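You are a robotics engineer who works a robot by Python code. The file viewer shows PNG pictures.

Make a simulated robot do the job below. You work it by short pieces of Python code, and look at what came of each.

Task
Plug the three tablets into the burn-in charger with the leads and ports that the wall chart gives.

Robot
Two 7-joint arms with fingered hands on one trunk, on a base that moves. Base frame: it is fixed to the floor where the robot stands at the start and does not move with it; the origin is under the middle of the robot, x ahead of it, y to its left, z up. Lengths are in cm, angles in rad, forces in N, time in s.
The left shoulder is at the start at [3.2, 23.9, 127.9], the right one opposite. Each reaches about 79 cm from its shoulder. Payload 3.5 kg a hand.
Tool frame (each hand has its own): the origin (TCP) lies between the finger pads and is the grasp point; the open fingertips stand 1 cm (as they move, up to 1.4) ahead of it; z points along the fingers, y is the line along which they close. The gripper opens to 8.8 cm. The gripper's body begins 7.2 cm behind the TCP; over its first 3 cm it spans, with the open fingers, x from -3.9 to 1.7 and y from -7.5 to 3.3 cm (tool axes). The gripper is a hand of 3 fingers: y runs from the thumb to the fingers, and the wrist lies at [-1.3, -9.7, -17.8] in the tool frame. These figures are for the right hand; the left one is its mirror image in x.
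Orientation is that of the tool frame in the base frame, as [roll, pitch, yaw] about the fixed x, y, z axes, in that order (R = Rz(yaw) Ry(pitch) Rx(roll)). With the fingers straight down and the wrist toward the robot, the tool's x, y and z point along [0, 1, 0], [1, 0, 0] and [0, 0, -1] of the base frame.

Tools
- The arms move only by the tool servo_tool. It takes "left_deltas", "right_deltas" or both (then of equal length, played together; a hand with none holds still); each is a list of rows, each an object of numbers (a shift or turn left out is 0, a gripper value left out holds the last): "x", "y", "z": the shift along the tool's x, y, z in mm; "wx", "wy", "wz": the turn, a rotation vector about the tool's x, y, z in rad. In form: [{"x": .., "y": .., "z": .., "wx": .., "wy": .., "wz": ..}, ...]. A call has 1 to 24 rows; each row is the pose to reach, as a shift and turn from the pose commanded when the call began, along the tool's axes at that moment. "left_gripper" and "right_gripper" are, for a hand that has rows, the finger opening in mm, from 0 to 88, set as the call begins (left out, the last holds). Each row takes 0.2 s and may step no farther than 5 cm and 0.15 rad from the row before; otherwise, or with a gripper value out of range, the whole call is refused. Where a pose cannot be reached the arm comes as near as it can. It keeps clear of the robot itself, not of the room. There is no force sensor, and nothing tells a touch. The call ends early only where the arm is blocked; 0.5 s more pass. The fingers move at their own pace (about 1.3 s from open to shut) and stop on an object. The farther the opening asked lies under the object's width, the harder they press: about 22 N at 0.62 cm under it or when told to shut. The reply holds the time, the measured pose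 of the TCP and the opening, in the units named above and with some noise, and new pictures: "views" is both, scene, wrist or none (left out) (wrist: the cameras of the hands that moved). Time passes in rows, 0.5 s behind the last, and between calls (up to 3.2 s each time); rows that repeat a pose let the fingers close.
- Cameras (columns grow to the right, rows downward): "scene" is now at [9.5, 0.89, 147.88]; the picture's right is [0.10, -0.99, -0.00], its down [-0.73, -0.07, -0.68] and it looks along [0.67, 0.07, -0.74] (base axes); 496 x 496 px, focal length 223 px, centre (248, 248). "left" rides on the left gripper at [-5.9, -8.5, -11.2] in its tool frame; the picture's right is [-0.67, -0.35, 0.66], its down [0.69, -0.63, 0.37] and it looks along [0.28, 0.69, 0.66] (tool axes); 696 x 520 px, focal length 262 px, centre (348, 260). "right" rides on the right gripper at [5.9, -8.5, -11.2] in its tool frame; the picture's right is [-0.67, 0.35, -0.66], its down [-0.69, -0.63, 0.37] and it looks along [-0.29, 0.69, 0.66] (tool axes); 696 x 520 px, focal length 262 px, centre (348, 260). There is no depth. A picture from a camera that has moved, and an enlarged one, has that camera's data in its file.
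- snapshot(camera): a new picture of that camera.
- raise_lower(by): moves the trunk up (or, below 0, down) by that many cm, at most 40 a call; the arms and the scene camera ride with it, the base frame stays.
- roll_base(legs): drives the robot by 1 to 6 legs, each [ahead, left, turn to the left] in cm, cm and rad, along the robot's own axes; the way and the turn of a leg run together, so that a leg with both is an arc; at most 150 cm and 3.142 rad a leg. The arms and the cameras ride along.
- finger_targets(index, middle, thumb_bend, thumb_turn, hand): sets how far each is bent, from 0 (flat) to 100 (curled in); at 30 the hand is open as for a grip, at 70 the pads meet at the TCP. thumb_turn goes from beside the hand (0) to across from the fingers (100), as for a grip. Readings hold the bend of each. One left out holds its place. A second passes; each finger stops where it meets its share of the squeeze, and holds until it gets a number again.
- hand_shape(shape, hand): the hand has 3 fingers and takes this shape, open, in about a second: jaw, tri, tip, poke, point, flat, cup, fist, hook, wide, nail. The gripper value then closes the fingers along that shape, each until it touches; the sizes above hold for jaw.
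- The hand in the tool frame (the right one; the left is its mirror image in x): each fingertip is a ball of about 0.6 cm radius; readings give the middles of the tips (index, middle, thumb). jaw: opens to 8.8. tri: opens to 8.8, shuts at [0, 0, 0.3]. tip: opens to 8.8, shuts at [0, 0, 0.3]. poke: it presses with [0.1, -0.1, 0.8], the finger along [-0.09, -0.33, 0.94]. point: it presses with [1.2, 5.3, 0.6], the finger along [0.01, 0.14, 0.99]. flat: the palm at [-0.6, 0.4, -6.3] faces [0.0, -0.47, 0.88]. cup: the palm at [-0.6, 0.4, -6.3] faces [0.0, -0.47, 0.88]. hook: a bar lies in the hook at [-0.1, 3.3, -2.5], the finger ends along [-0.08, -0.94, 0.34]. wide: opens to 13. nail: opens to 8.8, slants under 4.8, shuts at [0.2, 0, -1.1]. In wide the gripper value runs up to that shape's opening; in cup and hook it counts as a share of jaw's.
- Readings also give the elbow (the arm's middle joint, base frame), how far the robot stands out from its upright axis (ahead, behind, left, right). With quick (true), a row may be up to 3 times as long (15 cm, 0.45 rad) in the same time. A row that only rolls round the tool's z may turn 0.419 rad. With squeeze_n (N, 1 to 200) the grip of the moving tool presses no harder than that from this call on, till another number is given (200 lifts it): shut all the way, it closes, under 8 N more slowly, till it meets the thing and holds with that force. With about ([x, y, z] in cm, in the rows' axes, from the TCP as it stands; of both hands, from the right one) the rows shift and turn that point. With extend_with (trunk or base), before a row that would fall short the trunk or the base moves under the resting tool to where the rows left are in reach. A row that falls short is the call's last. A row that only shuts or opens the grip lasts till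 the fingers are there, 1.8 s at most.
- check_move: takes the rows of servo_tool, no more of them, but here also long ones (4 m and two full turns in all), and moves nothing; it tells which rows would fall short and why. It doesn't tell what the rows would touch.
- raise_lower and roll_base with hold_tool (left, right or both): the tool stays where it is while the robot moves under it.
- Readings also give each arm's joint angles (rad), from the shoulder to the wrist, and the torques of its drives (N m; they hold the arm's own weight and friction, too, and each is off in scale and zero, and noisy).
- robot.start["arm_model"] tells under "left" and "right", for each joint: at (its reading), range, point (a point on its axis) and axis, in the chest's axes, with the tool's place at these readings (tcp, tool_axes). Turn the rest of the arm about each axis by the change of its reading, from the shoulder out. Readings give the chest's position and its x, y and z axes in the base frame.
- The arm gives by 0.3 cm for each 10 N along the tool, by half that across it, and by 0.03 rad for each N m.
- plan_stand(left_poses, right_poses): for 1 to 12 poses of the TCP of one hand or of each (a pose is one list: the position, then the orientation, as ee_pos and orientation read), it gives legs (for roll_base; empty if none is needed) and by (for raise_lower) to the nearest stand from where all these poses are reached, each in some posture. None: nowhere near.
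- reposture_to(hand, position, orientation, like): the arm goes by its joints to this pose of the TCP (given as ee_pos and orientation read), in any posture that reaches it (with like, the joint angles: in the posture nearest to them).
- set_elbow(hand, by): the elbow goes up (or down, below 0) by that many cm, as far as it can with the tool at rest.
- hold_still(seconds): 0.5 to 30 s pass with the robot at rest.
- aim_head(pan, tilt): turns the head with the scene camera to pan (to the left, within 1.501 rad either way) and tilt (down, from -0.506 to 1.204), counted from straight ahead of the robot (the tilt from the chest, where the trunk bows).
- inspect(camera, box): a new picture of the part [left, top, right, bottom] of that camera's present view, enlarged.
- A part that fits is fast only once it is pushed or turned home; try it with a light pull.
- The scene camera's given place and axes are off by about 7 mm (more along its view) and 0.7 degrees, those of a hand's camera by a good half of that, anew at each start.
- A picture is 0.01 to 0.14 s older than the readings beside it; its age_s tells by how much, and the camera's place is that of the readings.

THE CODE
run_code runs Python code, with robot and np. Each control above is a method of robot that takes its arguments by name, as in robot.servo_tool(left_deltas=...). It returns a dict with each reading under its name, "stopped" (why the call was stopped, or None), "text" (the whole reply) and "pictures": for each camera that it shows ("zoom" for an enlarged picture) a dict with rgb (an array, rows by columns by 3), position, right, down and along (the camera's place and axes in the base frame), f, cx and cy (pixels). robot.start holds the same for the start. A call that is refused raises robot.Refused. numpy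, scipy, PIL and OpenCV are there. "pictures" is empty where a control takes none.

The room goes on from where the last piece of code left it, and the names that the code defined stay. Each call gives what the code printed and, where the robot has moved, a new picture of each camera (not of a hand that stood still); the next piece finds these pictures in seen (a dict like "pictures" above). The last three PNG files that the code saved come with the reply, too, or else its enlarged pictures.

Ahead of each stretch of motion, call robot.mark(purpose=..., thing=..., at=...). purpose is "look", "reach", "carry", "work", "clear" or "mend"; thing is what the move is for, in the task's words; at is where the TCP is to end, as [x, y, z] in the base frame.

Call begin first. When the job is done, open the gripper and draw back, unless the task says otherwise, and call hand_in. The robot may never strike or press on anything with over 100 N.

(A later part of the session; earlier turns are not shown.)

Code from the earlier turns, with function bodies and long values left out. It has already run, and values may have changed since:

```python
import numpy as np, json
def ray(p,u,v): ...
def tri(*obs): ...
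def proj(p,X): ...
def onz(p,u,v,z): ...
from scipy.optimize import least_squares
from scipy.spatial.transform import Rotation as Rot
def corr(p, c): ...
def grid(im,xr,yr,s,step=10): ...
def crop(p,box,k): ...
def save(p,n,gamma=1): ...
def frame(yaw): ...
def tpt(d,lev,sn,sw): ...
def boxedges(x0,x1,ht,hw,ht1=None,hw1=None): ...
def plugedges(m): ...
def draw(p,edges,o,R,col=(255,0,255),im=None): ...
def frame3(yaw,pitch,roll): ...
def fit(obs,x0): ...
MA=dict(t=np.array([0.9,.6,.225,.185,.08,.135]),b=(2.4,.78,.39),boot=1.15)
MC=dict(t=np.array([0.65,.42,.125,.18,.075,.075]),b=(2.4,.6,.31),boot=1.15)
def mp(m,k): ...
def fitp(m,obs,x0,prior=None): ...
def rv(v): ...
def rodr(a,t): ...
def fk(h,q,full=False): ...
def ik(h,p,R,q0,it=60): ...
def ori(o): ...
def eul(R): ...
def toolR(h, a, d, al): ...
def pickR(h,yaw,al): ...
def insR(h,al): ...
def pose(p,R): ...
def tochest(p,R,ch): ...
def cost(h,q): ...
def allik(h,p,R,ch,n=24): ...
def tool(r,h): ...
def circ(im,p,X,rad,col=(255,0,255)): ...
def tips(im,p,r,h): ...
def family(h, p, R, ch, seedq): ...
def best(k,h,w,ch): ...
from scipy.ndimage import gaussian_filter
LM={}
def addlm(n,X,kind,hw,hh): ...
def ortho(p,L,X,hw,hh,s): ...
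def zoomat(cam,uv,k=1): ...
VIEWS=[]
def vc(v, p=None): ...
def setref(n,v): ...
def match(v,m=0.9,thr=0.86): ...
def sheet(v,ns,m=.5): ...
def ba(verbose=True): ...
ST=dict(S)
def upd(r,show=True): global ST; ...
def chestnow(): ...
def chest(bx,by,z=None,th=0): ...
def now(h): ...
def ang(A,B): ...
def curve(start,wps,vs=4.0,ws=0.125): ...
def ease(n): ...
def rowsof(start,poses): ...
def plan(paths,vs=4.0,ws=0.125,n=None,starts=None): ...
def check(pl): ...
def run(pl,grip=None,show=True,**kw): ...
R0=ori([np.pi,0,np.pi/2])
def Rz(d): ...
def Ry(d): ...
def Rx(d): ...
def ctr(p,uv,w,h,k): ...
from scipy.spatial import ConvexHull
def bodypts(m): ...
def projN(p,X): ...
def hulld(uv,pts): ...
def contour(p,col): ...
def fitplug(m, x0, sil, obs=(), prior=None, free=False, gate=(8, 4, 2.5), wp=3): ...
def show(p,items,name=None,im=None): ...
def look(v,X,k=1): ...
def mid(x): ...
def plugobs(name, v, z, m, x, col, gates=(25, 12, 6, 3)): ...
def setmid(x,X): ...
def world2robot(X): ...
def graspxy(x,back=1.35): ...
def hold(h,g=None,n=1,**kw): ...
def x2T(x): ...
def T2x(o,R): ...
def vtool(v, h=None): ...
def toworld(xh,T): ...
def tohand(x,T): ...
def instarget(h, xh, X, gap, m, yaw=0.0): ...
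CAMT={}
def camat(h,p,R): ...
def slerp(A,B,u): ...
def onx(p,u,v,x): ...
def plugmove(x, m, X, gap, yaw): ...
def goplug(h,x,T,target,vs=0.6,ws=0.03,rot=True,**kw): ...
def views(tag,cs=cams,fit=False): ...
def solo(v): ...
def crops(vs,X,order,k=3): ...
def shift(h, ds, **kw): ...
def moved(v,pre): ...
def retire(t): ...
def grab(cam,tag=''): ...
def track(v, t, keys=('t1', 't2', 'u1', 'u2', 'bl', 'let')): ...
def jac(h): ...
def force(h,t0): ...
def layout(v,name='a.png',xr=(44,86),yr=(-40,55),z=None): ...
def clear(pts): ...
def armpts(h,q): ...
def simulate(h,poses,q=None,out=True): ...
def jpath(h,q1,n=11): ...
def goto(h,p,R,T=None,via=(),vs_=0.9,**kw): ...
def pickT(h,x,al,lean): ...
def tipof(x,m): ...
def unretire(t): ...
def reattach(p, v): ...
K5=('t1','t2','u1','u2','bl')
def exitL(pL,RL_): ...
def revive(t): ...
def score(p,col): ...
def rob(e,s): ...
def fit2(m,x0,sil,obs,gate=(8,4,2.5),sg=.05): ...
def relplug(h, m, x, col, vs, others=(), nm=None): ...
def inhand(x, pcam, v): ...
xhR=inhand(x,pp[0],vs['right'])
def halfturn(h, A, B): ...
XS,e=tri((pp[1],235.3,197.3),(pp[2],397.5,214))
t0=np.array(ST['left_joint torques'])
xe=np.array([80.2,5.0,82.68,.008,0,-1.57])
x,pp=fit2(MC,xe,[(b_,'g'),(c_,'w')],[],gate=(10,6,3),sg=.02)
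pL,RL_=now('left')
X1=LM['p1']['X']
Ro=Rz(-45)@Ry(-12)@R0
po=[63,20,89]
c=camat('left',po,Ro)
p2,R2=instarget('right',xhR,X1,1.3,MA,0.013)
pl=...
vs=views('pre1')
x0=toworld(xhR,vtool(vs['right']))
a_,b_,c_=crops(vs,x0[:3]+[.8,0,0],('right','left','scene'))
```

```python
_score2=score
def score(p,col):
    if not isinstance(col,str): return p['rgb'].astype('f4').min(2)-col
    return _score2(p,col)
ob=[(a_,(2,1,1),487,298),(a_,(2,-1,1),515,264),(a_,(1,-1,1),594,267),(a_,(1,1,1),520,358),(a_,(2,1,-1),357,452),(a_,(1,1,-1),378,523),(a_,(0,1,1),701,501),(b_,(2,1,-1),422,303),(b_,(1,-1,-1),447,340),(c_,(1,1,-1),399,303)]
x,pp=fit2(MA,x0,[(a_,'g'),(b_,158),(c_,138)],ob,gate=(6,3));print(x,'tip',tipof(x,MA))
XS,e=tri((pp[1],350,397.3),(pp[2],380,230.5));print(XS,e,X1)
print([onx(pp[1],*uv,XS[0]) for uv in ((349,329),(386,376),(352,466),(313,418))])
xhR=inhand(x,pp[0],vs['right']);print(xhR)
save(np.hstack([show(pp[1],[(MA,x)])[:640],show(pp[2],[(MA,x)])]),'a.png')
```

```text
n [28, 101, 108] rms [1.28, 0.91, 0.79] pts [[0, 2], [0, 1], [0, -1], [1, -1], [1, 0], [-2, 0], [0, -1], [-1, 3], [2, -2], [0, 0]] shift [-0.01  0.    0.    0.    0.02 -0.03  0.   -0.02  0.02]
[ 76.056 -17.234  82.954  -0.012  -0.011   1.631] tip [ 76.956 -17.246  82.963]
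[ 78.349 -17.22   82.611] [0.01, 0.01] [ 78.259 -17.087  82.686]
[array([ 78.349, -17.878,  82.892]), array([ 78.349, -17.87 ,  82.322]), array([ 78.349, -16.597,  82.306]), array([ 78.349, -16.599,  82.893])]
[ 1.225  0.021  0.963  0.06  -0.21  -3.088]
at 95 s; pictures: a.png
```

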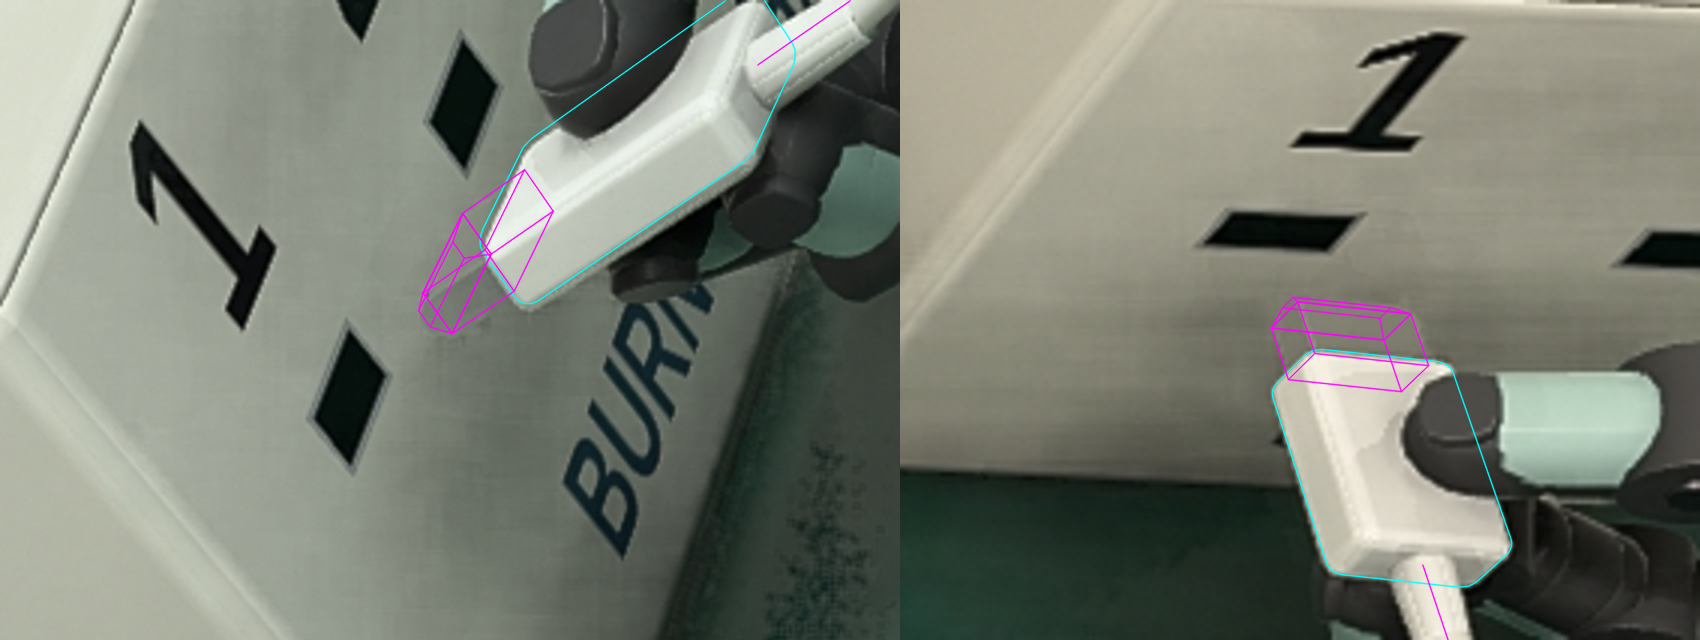

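```python
from scipy.ndimage import map_coordinates
def edgepts(p,m,x,rng_,thr=5):
    k=p['f']/1570;uv=projN(p,x[:3]+bodypts(m)@frame3(*x[3:6]).T);h=uv[ConvexHull(uv).vertices];h=np.r_[h,h[:1]]
    s=np.r_[0,np.cumsum(np.linalg.norm(np.diff(h,axis=0),axis=1))];t=np.arange(0,s[-1],2.5*k)
    at=lambda t:np.c_[np.interp(t%s[-1],s,h[:,0]),np.interp(t%s[-1],s,h[:,1])]
    q=at(t);d=at(t+k)-at(t-k);d/=np.linalg.norm(d,axis=1)[:,None];n=np.c_[d[:,1],-d[:,0]]
    if ((q-q.mean(0))*n).sum()<0: n=-n
    im=gaussian_filter(p['rgb'].astype('f4'),(.6*k,.6*k,0));o=np.arange(-rng_-1,rng_+1.01,.25)*k
    P_=q[:,None]+o[None,:,None]*n[:,None]-.5;H,W=im.shape[:2]
    V=np.stack([map_coordinates(im[...,c],[P_[...,1],P_[...,0]],order=1) for c in range(3)],-1)
    Gd=np.linalg.norm(V[:,4:]-V[:,:-4],axis=-1)/1.7;j=Gd.argmax(1);ok=(Gd.max(1)>thr)&(j>0)&(j<Gd.shape[1]-1)&(P_[...,0].min(1)>0)&(P_[...,0].max(1)<W-1)&(P_[...,1].min(1)>0)&(P_[...,1].max(1)<H-1)
    return (q+o[2:-2][j][:,None]*n)[ok]
def fit3(m,x0,pics,obs,gate=(4,2.5,1.5),sg=.04):
    k=len(pics);x=np.r_[x0,np.zeros(3*k)]
    def cam(x,p):
        i=[j for j,q in enumerate(pics) if q is p][0];return dict(p,position=p['position']+x[6+3*i:9+3*i])
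    def dist(x,p,c): return hulld(projN(cam(x,p),x[:3]+bodypts(m)@frame3(*x[3:6]).T),c)*1570/p['f']
    def pe(x): return [(proj(cam(x,p),x[:3]+frame3(*x[3:6])@mp(m,kk))-[u,v])*1570/p['f'] for p,kk,u,v in obs]
    for g in gate:
        Cs=[edgepts(cam(x,p),m,x,g) for p in pics]
        f=lambda x:np.concatenate([rob(dist(x,p,c),g*.25)*.5 for p,c in zip(pics,Cs) if len(c)]+[rob(e,1.5)*.8 for e in pe(x)]+[x[6:]/sg])
        x=least_squares(f,x,x_scale=[.05]*3+[.02]*3+[.05]*(len(x)-6)).x
    print('n',[len(c) for c in Cs],'rms',[float(dist(x,p,c).std().round(2)) for p,c in zip(pics,Cs) if len(c)],'pts',np.round(pe(x)).astype(int).tolist(),'shift',x[6:].round(2))
    return x[:6],[cam(x,p) for p in pics]
x,pp=fit3(MA,x,[a_,b_,c_],ob,gate=(6,4,2.5,1.5));print(x,'tip',tipof(x,MA))
print(onx(pp[1],350,397.3,X1[0]),onx(pp[2],380,230.5,X1[0]),proj(pp[0],X1))
xhR=inhand(x,pp[0],vs['right']);print(xhR)
save(np.hstack([show(pp[1],[(MA,x)])[:640],show(pp[2],[(MA,x)])]),'a.png')
im=show(pp[0],[(MA,x)]);save(draw(pp[0],boxedges(0,0,.64,.29),X1,np.eye(3),im=im),'b.png')
```

```text
n [37, 88, 73] rms [0.95, 0.43, 0.41] pts [[0, 2], [0, 1], [0, -1], [1, 0], [1, 0], [-1, 0], [1, -1], [-1, 4], [2, 0], [0, 0]] shift [-0.    0.   -0.01 -0.   -0.    0.    0.   -0.    0.01]
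[ 76.06  -17.232  82.929  -0.013  -0.029   1.619] tip [ 76.959 -17.244  82.955]
[ 78.259 -17.125  82.679] [ 78.259 -17.119  82.703] [152.454  76.427]
[ 1.222  0.035  0.962  0.041 -0.209 -3.096]
at 95 s; pictures: a.png, b.png
```

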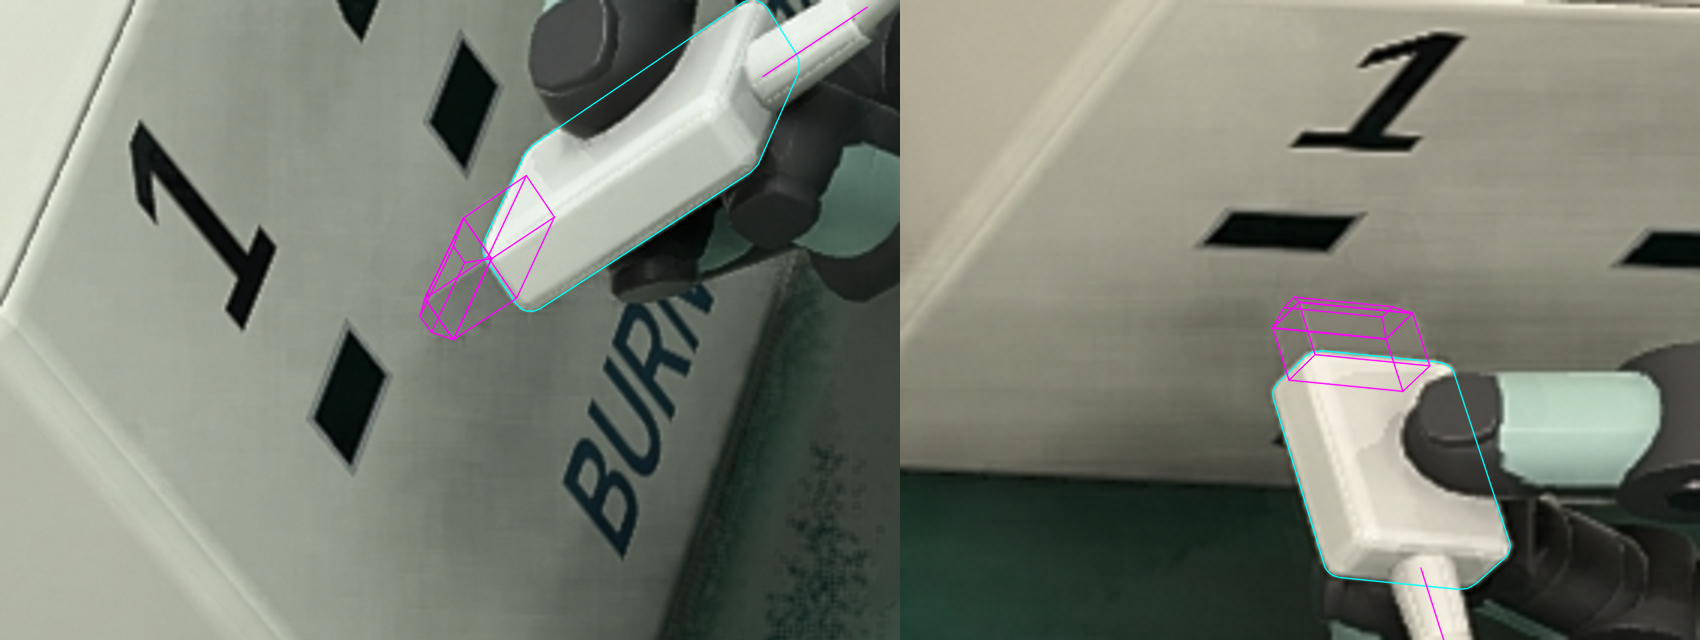

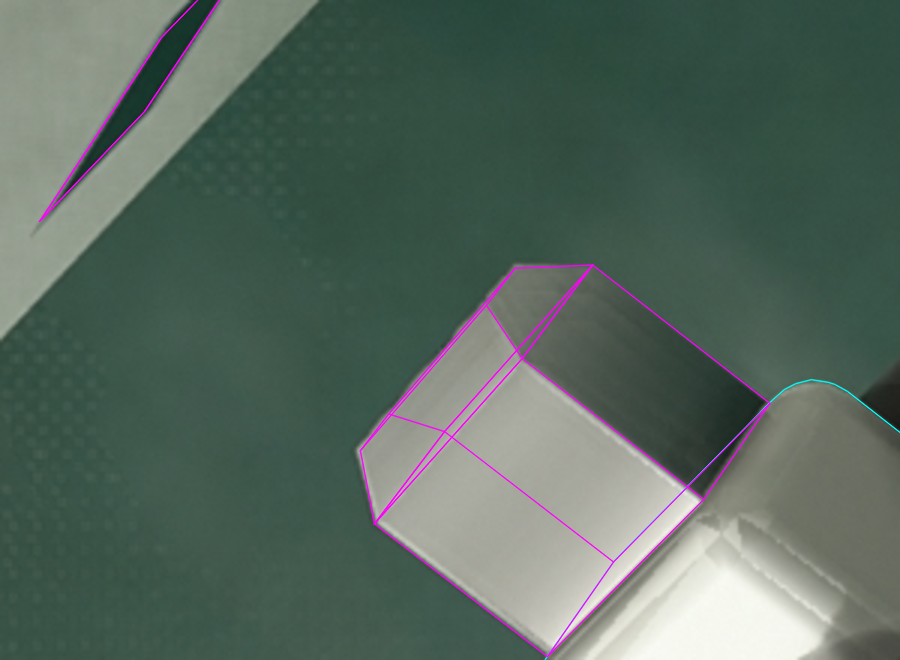

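```python
XS=np.array([78.26,-17.12,82.69])
robot.mark(purpose='work',thing='white lead, big plug into port 1',at=[76.9,-17.8,82.7])
r=goplug('right',x,vtool(vs['right']),plugmove(x,MA,XS,0.2,0.0136));t0=np.array(ST['right_joint torques'])
xe=T2x(*plugmove(x,MA,XS,0.2,0.0136))
vs=views('at1')
a_,b_,c_=crops(vs,xe[:3]-[.2,0,0],('right','left','scene'))
def hand_pts(h,m,xh,v,p,keys):
    # the held plug's corners in its own camera, from the last in-hand fit
    x=toworld(xh,vtool(v));return [(p,k,*proj(p,x[:3]+frame3(*x[3:])@mp(m,k))) for k in keys]
KR=[(2,1,1),(2,-1,1),(1,-1,1),(1,1,1),(2,1,-1),(1,1,-1)]
x0=toworld(xhR,vtool(vs['right']));print(x0)
x,pp=fit3(MA,x0,[a_,b_,c_],hand_pts('right',MA,xhR,vs['right'],a_,KR),gate=(10,6,4,2.5,1.5));print(x,'tip',tipof(x,MA))
ims=[draw(p,boxedges(0,0,.64,.29),XS,np.eye(3),(255,255,0),show(p,[(MA,x)])) for p in pp]
save(ims[0],'a.png');save(np.hstack([ims[1][:640],ims[2]]),'b.png')
```

```text
tcp shift [ 1.118  0.06  -0.165] turn [-0.049  0.029  0.026]
t 96.0 stopped None
left [63.07, 20.05, 89.01] [2.935, -0.002, 0.784] gap 1.76 q [1.532, 1.021, -1.424, 2.258, 0.92, -1.018, 1.422] elb [51.38, 58.05, 110.32]
right [75.72, -17.91, 82.86] [-1.615, -0.049, -0.196] gap 0.13 q [0.822, 1.04, -0.508, 0.92, 2.573, -1.66, 1.976] elb [42.65, -28.68, 98.71]
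matches {'scene': 23, 'left': 7, 'right': 2}
[ 77.035 -17.206  82.83    0.013   0.001   1.571]
n [66, 95, 70] rms [1.01, 0.55, 0.64] pts [[0, 0], [0, 0], [0, 1], [0, 0], [-4, -2], [-5, -2]] shift [ 0.03  0.    0.02 -0.02 -0.02  0.   -0.01  0.01 -0.02]
[ 77.084 -17.111  82.828  -0.025   0.015   1.59 ] tip [ 77.983 -17.134  82.814]
at 96 s; pictures: scene, right, a.png, b.png
```

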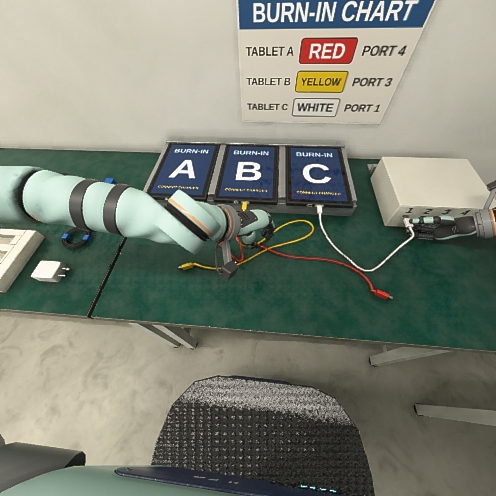

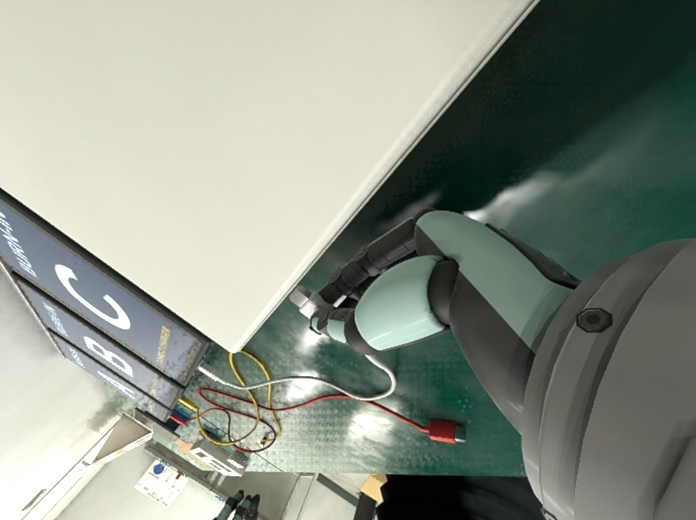

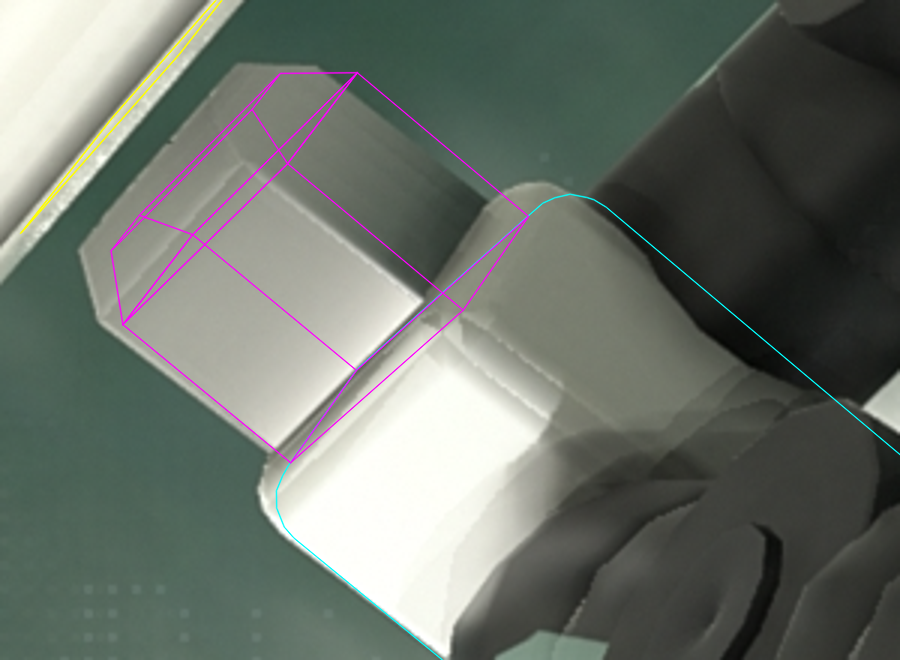

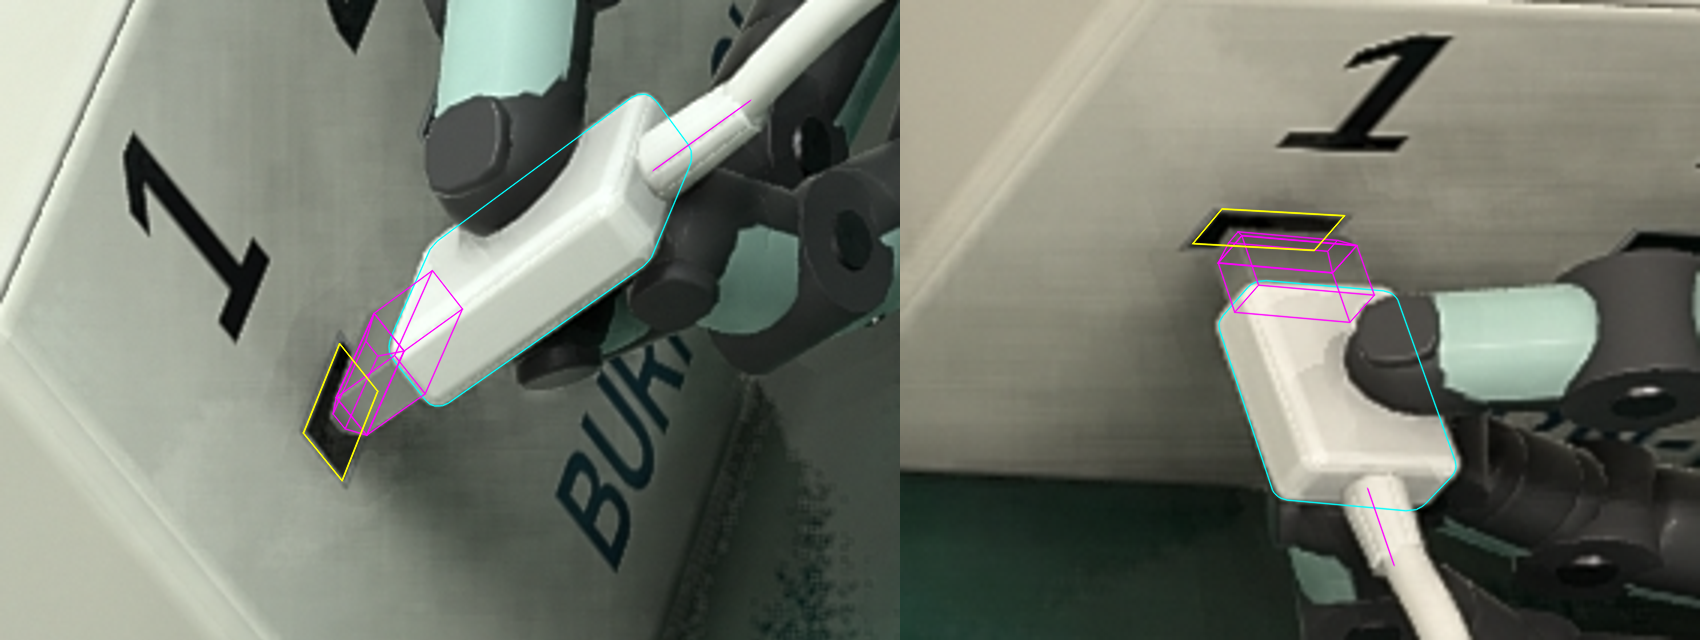

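```python
def vtool(v,h=None):
    # tool pose from the camera's own reading, with the view's correction
    h=v['cam'];q=corr(v['p'],v['d']);B=Rot.from_matrix(np.array([q['right'],q['down'],q['along']]).T).as_matrix()
    R=B@Rot.from_matrix(CAMT[h][1]).as_matrix().T;return q['position']-R@CAMT[h][0],R
print(vtool(vs['right'])[0],ST['right_ee_pos'],vs['right']['d'],CAMT['right'][0])
ob=[(a_,(2,1,1),211,98),(a_,(2,-1,1),238,64),(a_,(1,-1,1),317,67),(a_,(1,1,1),243,158),(a_,(2,1,-1),79,252),(a_,(1,1,-1),100,322),(a_,(0,1,1),424,300)]
x,_=fitp(MA,ob+[(b_,'boot',750,103),(c_,'boot',492,565),(b_,(1,-1,-1),367,435)],x)
x,pp=fit3(MA,x,[a_,b_,c_],ob,gate=(10,6,4,2.5,1.5));print(x,'tip',tipof(x,MA))
xhR=inhand(x,pp[0],vs['right']);print(xhR)
ims=[draw(p,boxedges(0,0,.64,.29),XS,np.eye(3),(255,255,0),show(p,[(MA,x)])) for p in pp]
save(ims[0],'a.png');save(np.hstack([ims[1][:640],ims[2]]),'b.png')
```

```text
[ 75.825 -17.788  82.844] [75.72, -17.91, 82.86] [ 0.042  0.032  0.018 -0.     0.001 -0.001] [  5.8    -8.517 -11.322]
n [87, 95, 72] rms [0.69, 0.47, 0.44] pts [[-1, 2], [0, 1], [0, -1], [1, 0], [2, -1], [0, 0], [1, 0]] shift [-0.   -0.   -0.01 -0.   -0.    0.01  0.    0.01  0.  ]
[ 77.141 -17.1    82.826   0.017   0.004   1.564] tip [ 78.041 -17.085  82.822]
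[ 1.159  0.031  0.934  0.046 -0.212 -3.103]
at 96 s; pictures: a.png, b.png
```

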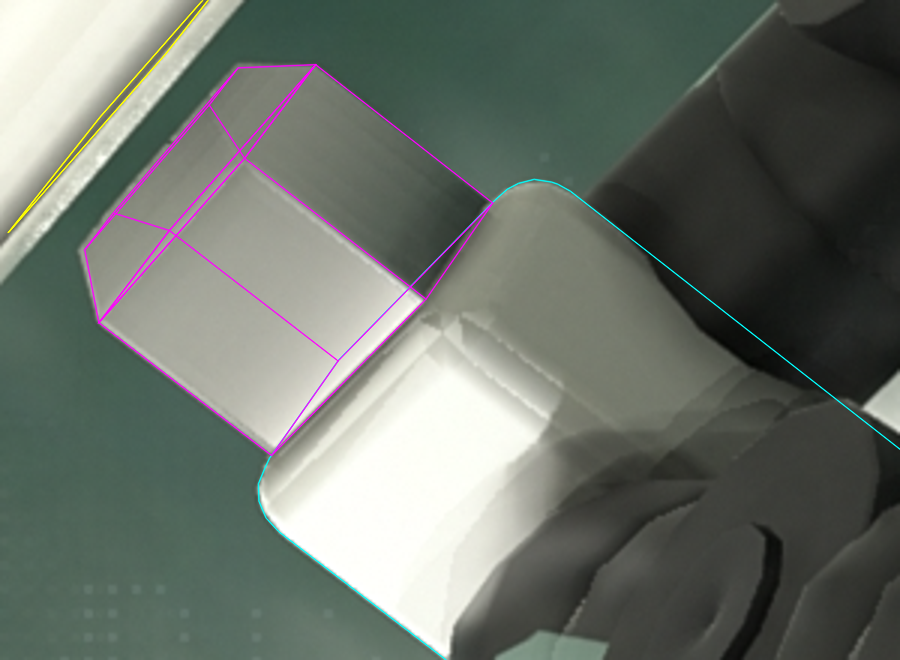

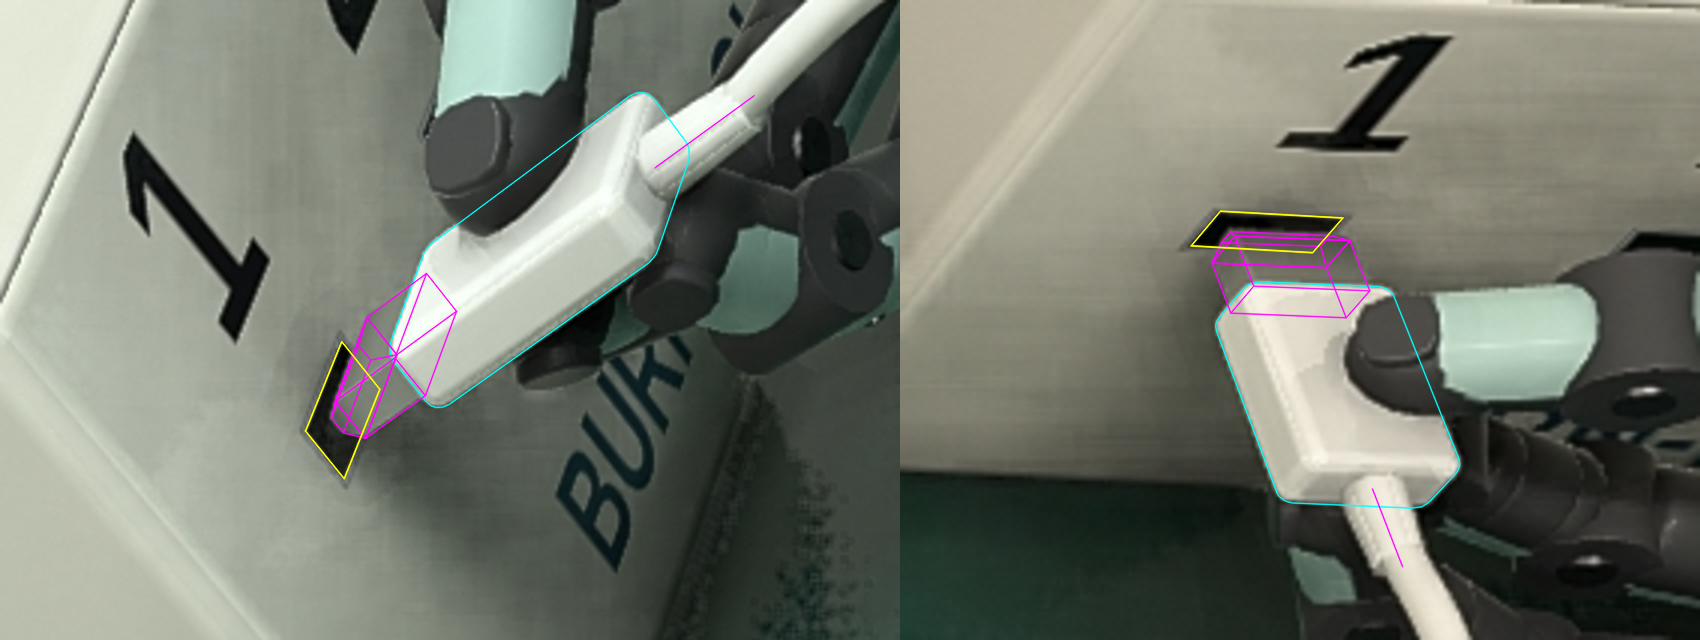

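```python
for h in ('left','right'):
    d=np.array([v['tool'][1].T@(np.array(v['p']['position'])-v['tool'][0]) for v in VIEWS if v['cam']==h and 'tool' in v]);print(h,len(d),d.mean(0),d.std(0))
    CAMT[h]=(d.mean(0),CAMT[h][1])
p0=now('right')[0]
r=shift('right',[[k,-.02+.0136*k,-0.1] for k in (.08,.2,.4,.6,.8)])
print(now('right')[0]-p0,force('right',t0))
vs=views('in1',('left','scene'))
b_,c_=crops(vs,XS-[.8,0,0],('left','scene'))
save(np.hstack([b_['rgb'][:640],c_['rgb']]),'a.png')
```

```text
left 29 [ -5.862  -8.473 -11.183] [0.112 0.083 0.106]
right 34 [  5.921  -8.529 -11.27 ] [0.104 0.088 0.089]
t 97.2 stopped None
left [62.79, 19.99, 89.04] [2.933, -0.003, 0.784] gap 1.76 q [1.532, 1.021, -1.424, 2.257, 0.922, -1.016, 1.422] elb [51.38, 58.05, 110.32]
right [76.33, -18.1, 82.5] [-1.618, -0.052, -0.191] gap 0.12 q [0.86, 1.014, -0.518, 0.853, 2.569, -1.686, 1.965] elb [43.4, -28.24, 98.44]
[ 0.61 -0.19 -0.36] [ 9.2  1.6 -0.7]
matches {'left': 7, 'scene': 21}
at 97 s; pictures: scene, right, a.png
```

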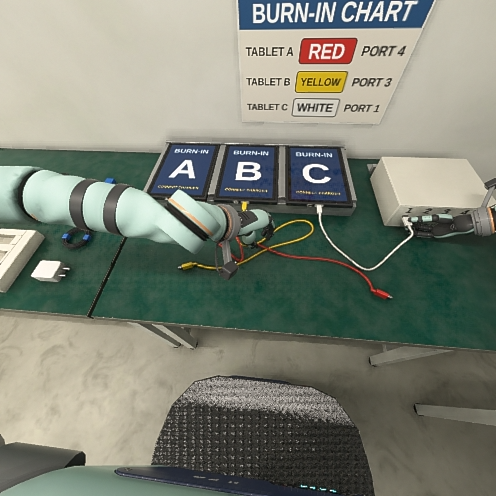

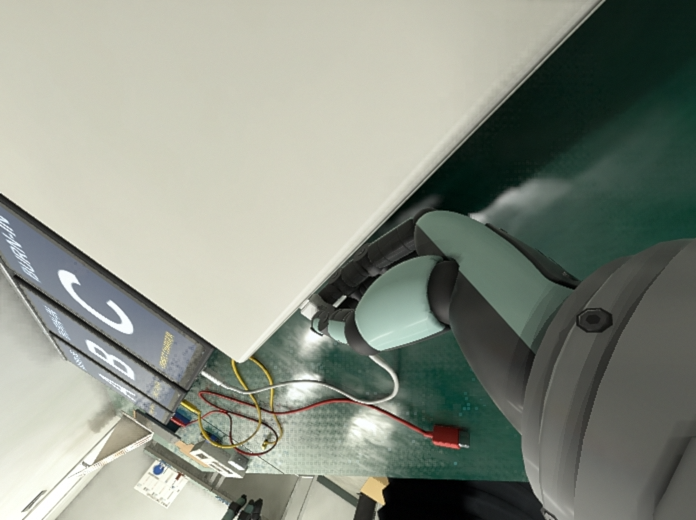

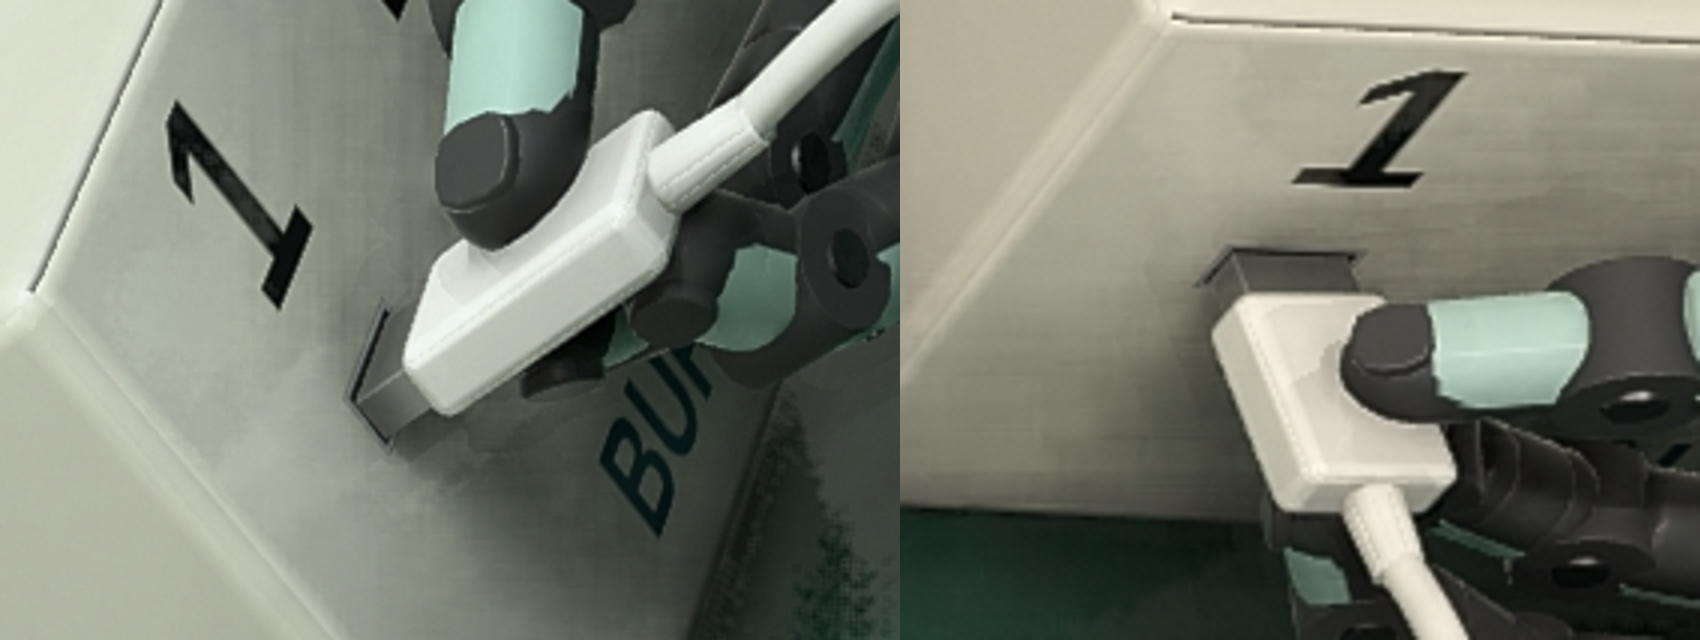

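```python
def slid(v):
    # how far the charger has moved, from the scene view with only the tablets fixing the camera
    sel={n:v['obs'].pop(n) for n in list(v['obs']) if n[0] in 'pdc'};solo(v);p=vc(v)
    d=[onz(p,*(o*p['f']+[p['cx'],p['cy']]),LM[n]['X'][2])-LM[n]['X'] for n,o in sel.items()]
    return (np.median(d,axis=0).round(2),len(d)) if d else None
print(slid(vs['scene']))
p0=now('right')[0]
r=shift('right',[[k,.0136*k,0.03*k] for k in (.2,.42,.64,.85)])
print(now('right')[0]-p0,force('right',t0),ST['right_fingertips'])
vs=views('in1b',('left','scene'));print(slid(vs['scene']))
b_,c_=crops(vs,XS-[.8,0,0],('left','scene'));b1=b_
save(np.hstack([b_['rgb'][:640],c_['rgb']]),'a.png')
```

```text
(array([ 0.01, -0.  ,  0.  ]), 2)
t 98.3 stopped None
left [62.79, 19.99, 89.04] [2.933, -0.003, 0.784] gap 1.76 q [1.532, 1.021, -1.424, 2.255, 0.922, -1.014, 1.419] elb [51.38, 58.05, 110.32]
right [77.05, -18.0, 82.47] [-1.619, -0.05, -0.188] gap 0.12 q [0.904, 0.986, -0.529, 0.78, 2.567, -1.719, 1.955] elb [44.61, -27.59, 98.54]
[ 0.72  0.1  -0.03] [14.1  1.7 -0. ] [[0.54, 0.57, 0.29], [-0.96, 0.73, 0.44], [-0.19, -0.79, 0.12]]
matches {'left': 6, 'scene': 21}
(array([0., 0., 0.]), 2)
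at 98 s; pictures: scene, right, a.png
```

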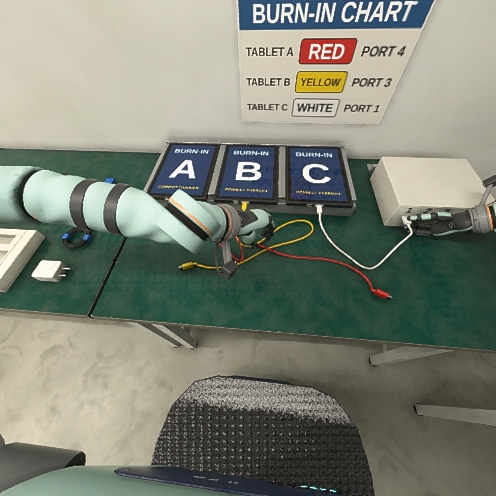

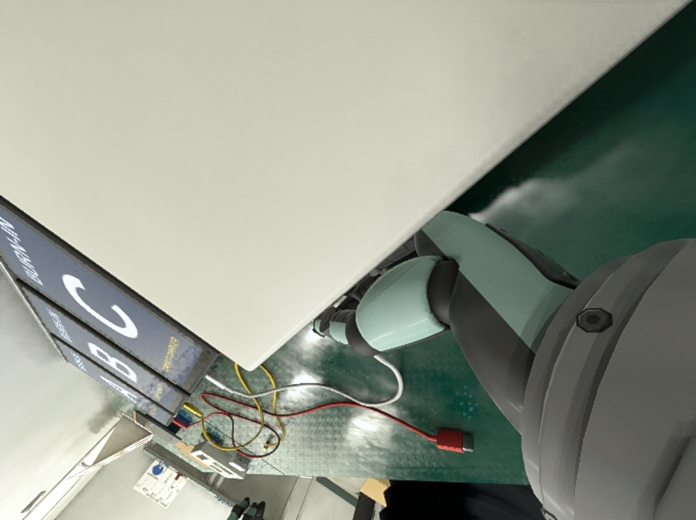

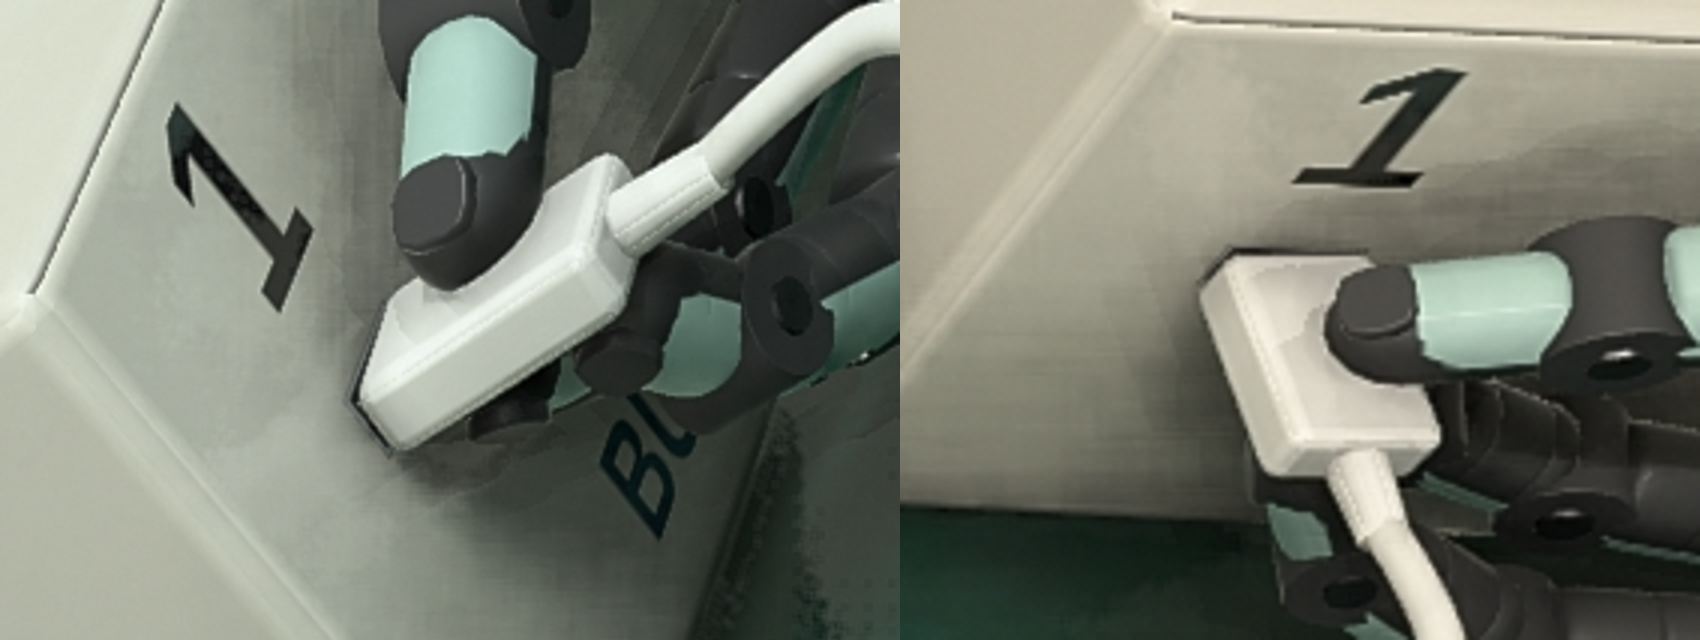

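```python
def seat(m,XS,pics,gaps=(0,.1,.2,.3),roll=1.571,yaw=.0136):
    # gap between plug body and socket face, with the tongue held in the slot
    out=[]
    for g0 in gaps:
        y=np.array([g0,0,0.,0,0,0])
        def X(y): return np.r_[XS+[-y[0],y[3],y[4]],yaw+y[1],y[2],roll+y[5]]
        for g in (5,3,1.5):
            x=X(y);Cs=[edgepts(p,m,x,g) for p in pics]
            f=lambda y:np.concatenate([rob(hulld(projN(p,X(y)[:3]+bodypts(m)@frame3(*X(y)[3:]).T),c)*1570/p['f'],g*.25) for p,c in zip(pics,Cs)]+[y[1:3]/.03,y[3:5]/.012,y[5:]/.02])
            s=least_squares(f,y,x_scale=.03);y=s.x
        out.append((s.cost/sum(map(len,Cs)),y,sum(map(len,Cs))))
    c,y,n=min(out,key=lambda a:a[0]);print('gap %.3f'%y[0],y[1:].round(3),n,round(c,3),[round(o[1][0],2) for o in out]);return X(y)
x=seat(MA,XS,[b_,c_]);save(np.hstack([show(b_,[(MA,x)])[:640],show(c_,[(MA,x)])]),'a.png')
```

```text
gap 0.037 [ 0.045 -0.055 -0.002 -0.027 -0.005] 163 0.082 [np.float64(0.04), np.float64(0.04), np.float64(0.04), np.float64(0.04)]
at 98 s; pictures: a.png
```

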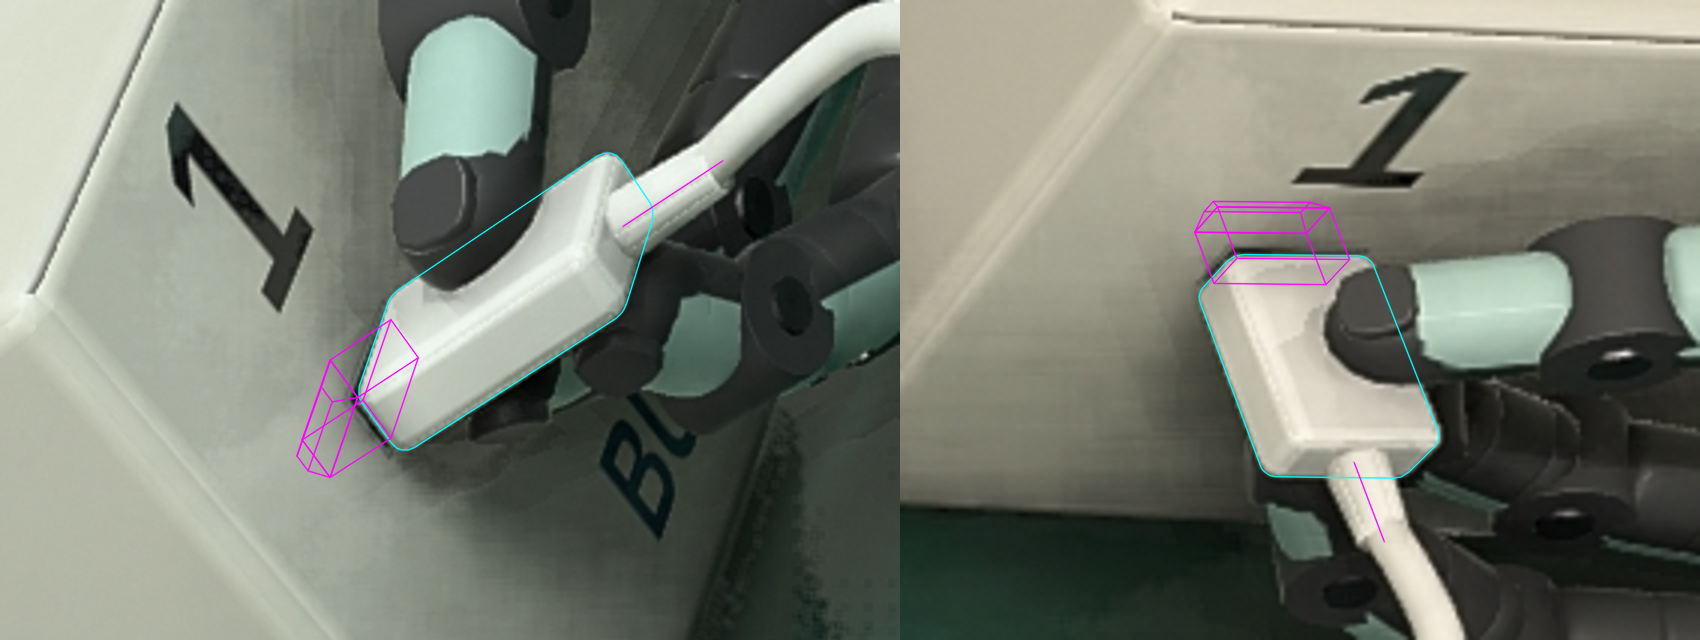

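```python
r=shift('right',[[.1,.04,.05],[.2,.08,.1]]);print(force('right',t0))
vs=views('in1c',('left','scene'));print(slid(vs['scene']))
b_,c_=crops(vs,XS-[.8,0,0],('left','scene'));x=seat(MA,XS,[b_,c_],(0,.1));b1=b_
r=shift('right',[[-.3,-.02,-.03],[-.6,-.05,-.06],[-.92,-.08,-.1]]);print(force('right',t0))
vs=views('in1d',('left','scene'));print(slid(vs['scene']))
b_,c_=crops(vs,XS-[.8,0,0],('left','scene'));x=seat(MA,XS,[b_,c_],(0,.1))
save(np.hstack([b1['rgb'],b_['rgb']]),'a.png')
```

```text
t 99.0 stopped None
left [62.82, 19.85, 89.12] [2.933, -0.003, 0.784] gap 1.76 q [1.532, 1.021, -1.424, 2.255, 0.922, -1.014, 1.419] elb [51.5, 58.1, 110.54]
right [77.17, -17.95, 82.66] [-1.62, -0.049, -0.185] gap 0.12 q [0.913, 0.981, -0.531, 0.768, 2.566, -1.724, 1.955] elb [45.05, -26.97, 98.7]
[22.5  2.3  0.5]
matches {'left': 6, 'scene': 20}
(array([0., 0., 0.]), 1)
gap 0.015 [ 0.033 -0.043  0.001 -0.019 -0.006] 160 0.068 [np.float64(0.02), np.float64(0.02)]
t 99.8 stopped None
left [63.03, 20.06, 89.12] [2.934, -0.004, 0.787] gap 1.76 q [1.531, 1.021, -1.424, 2.258, 0.92, -1.016, 1.422] elb [51.27, 58.21, 110.5]
right [76.85, -17.84, 82.74] [-1.617, -0.053, -0.192] gap 0.06 q [0.871, 1.007, -0.518, 0.841, 2.566, -1.688, 1.963] elb [43.86, -27.68, 98.85]
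[-3.   1.7 -0.5]
matches {'left': 6, 'scene': 21}
(array([0.01, 0.01, 0.  ]), 2)
gap -0.009 [-0.018  0.037  0.005 -0.001  0.006] 154 0.064 [np.float64(-0.01), np.float64(-0.01)]
at 100 s; pictures: scene, right, a.png
```

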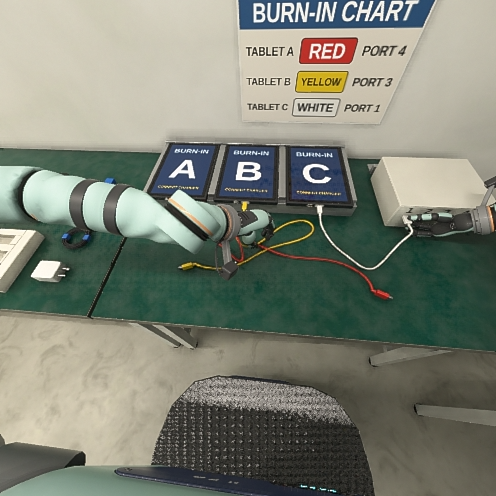

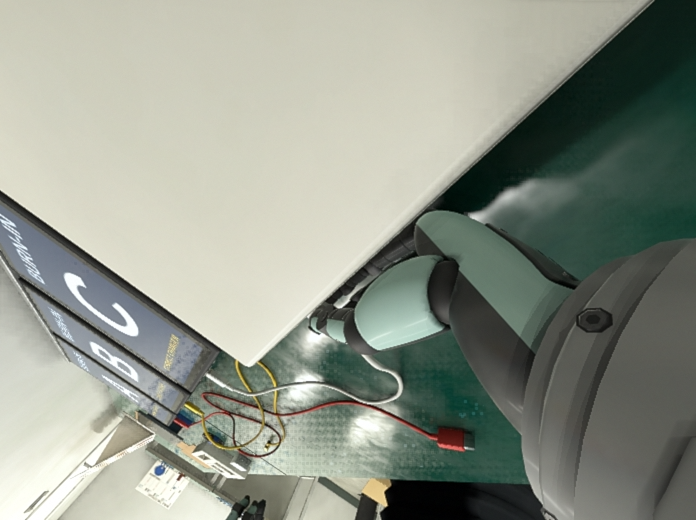

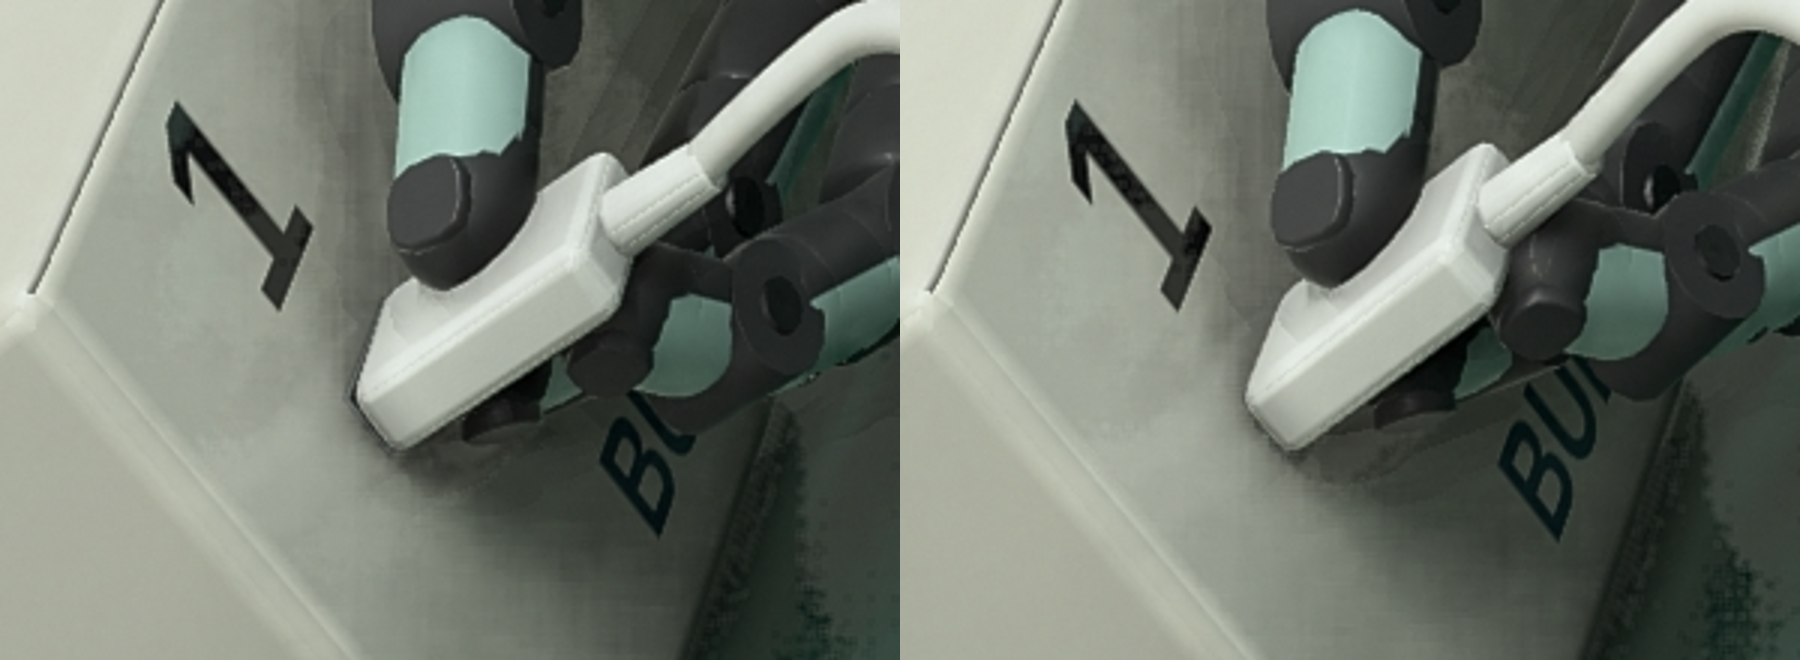

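```python
import inspect as _i
vs=views('rel1')
layout(vs['scene'],'a.png')
save(vs['scene']['p']['rgb'],'b.png',2)
print(list(ST.keys()))
print(MA, MC)
```

```text
matches {'scene': 21, 'left': 6, 'right': 3}
['stopped', 'text', 't', 'left_ee_pos', 'left_orientation', 'left_finger_gap', 'left_shape', 'left_bend', 'left_fingertips', 'left_joint angles', 'left_joint torques', 'left_elbow', 'right_ee_pos', 'right_orientation', 'right_finger_gap', 'right_shape', 'right_bend', 'right_fingertips', 'right_joint angles', 'right_joint torques', 'right_elbow', 'trunk travel left (down, up)', 'robot x, y, heading', 'stands out', 'chest position', 'chest axes', 'head pan, tilt', 'pictures', 'arm_model', "left joints allow a turn about the tool's z of", "right joints allow a turn about the tool's z of", 'stopped in row 8 (left hand)', 'stopped (left hand)']
{'t': array([0.9  , 0.6  , 0.225, 0.185, 0.08 , 0.135]), 'b': (2.58, 0.775, 0.405), 'boot': 1.05, 'r': 0.17} {'t': array([0.65 , 0.42 , 0.125, 0.18 , 0.075, 0.075]), 'b': (2.58, 0.578, 0.345), 'boot': 1.0, 'r': 0.165}
at 100 s; pictures: a.png, b.png
```

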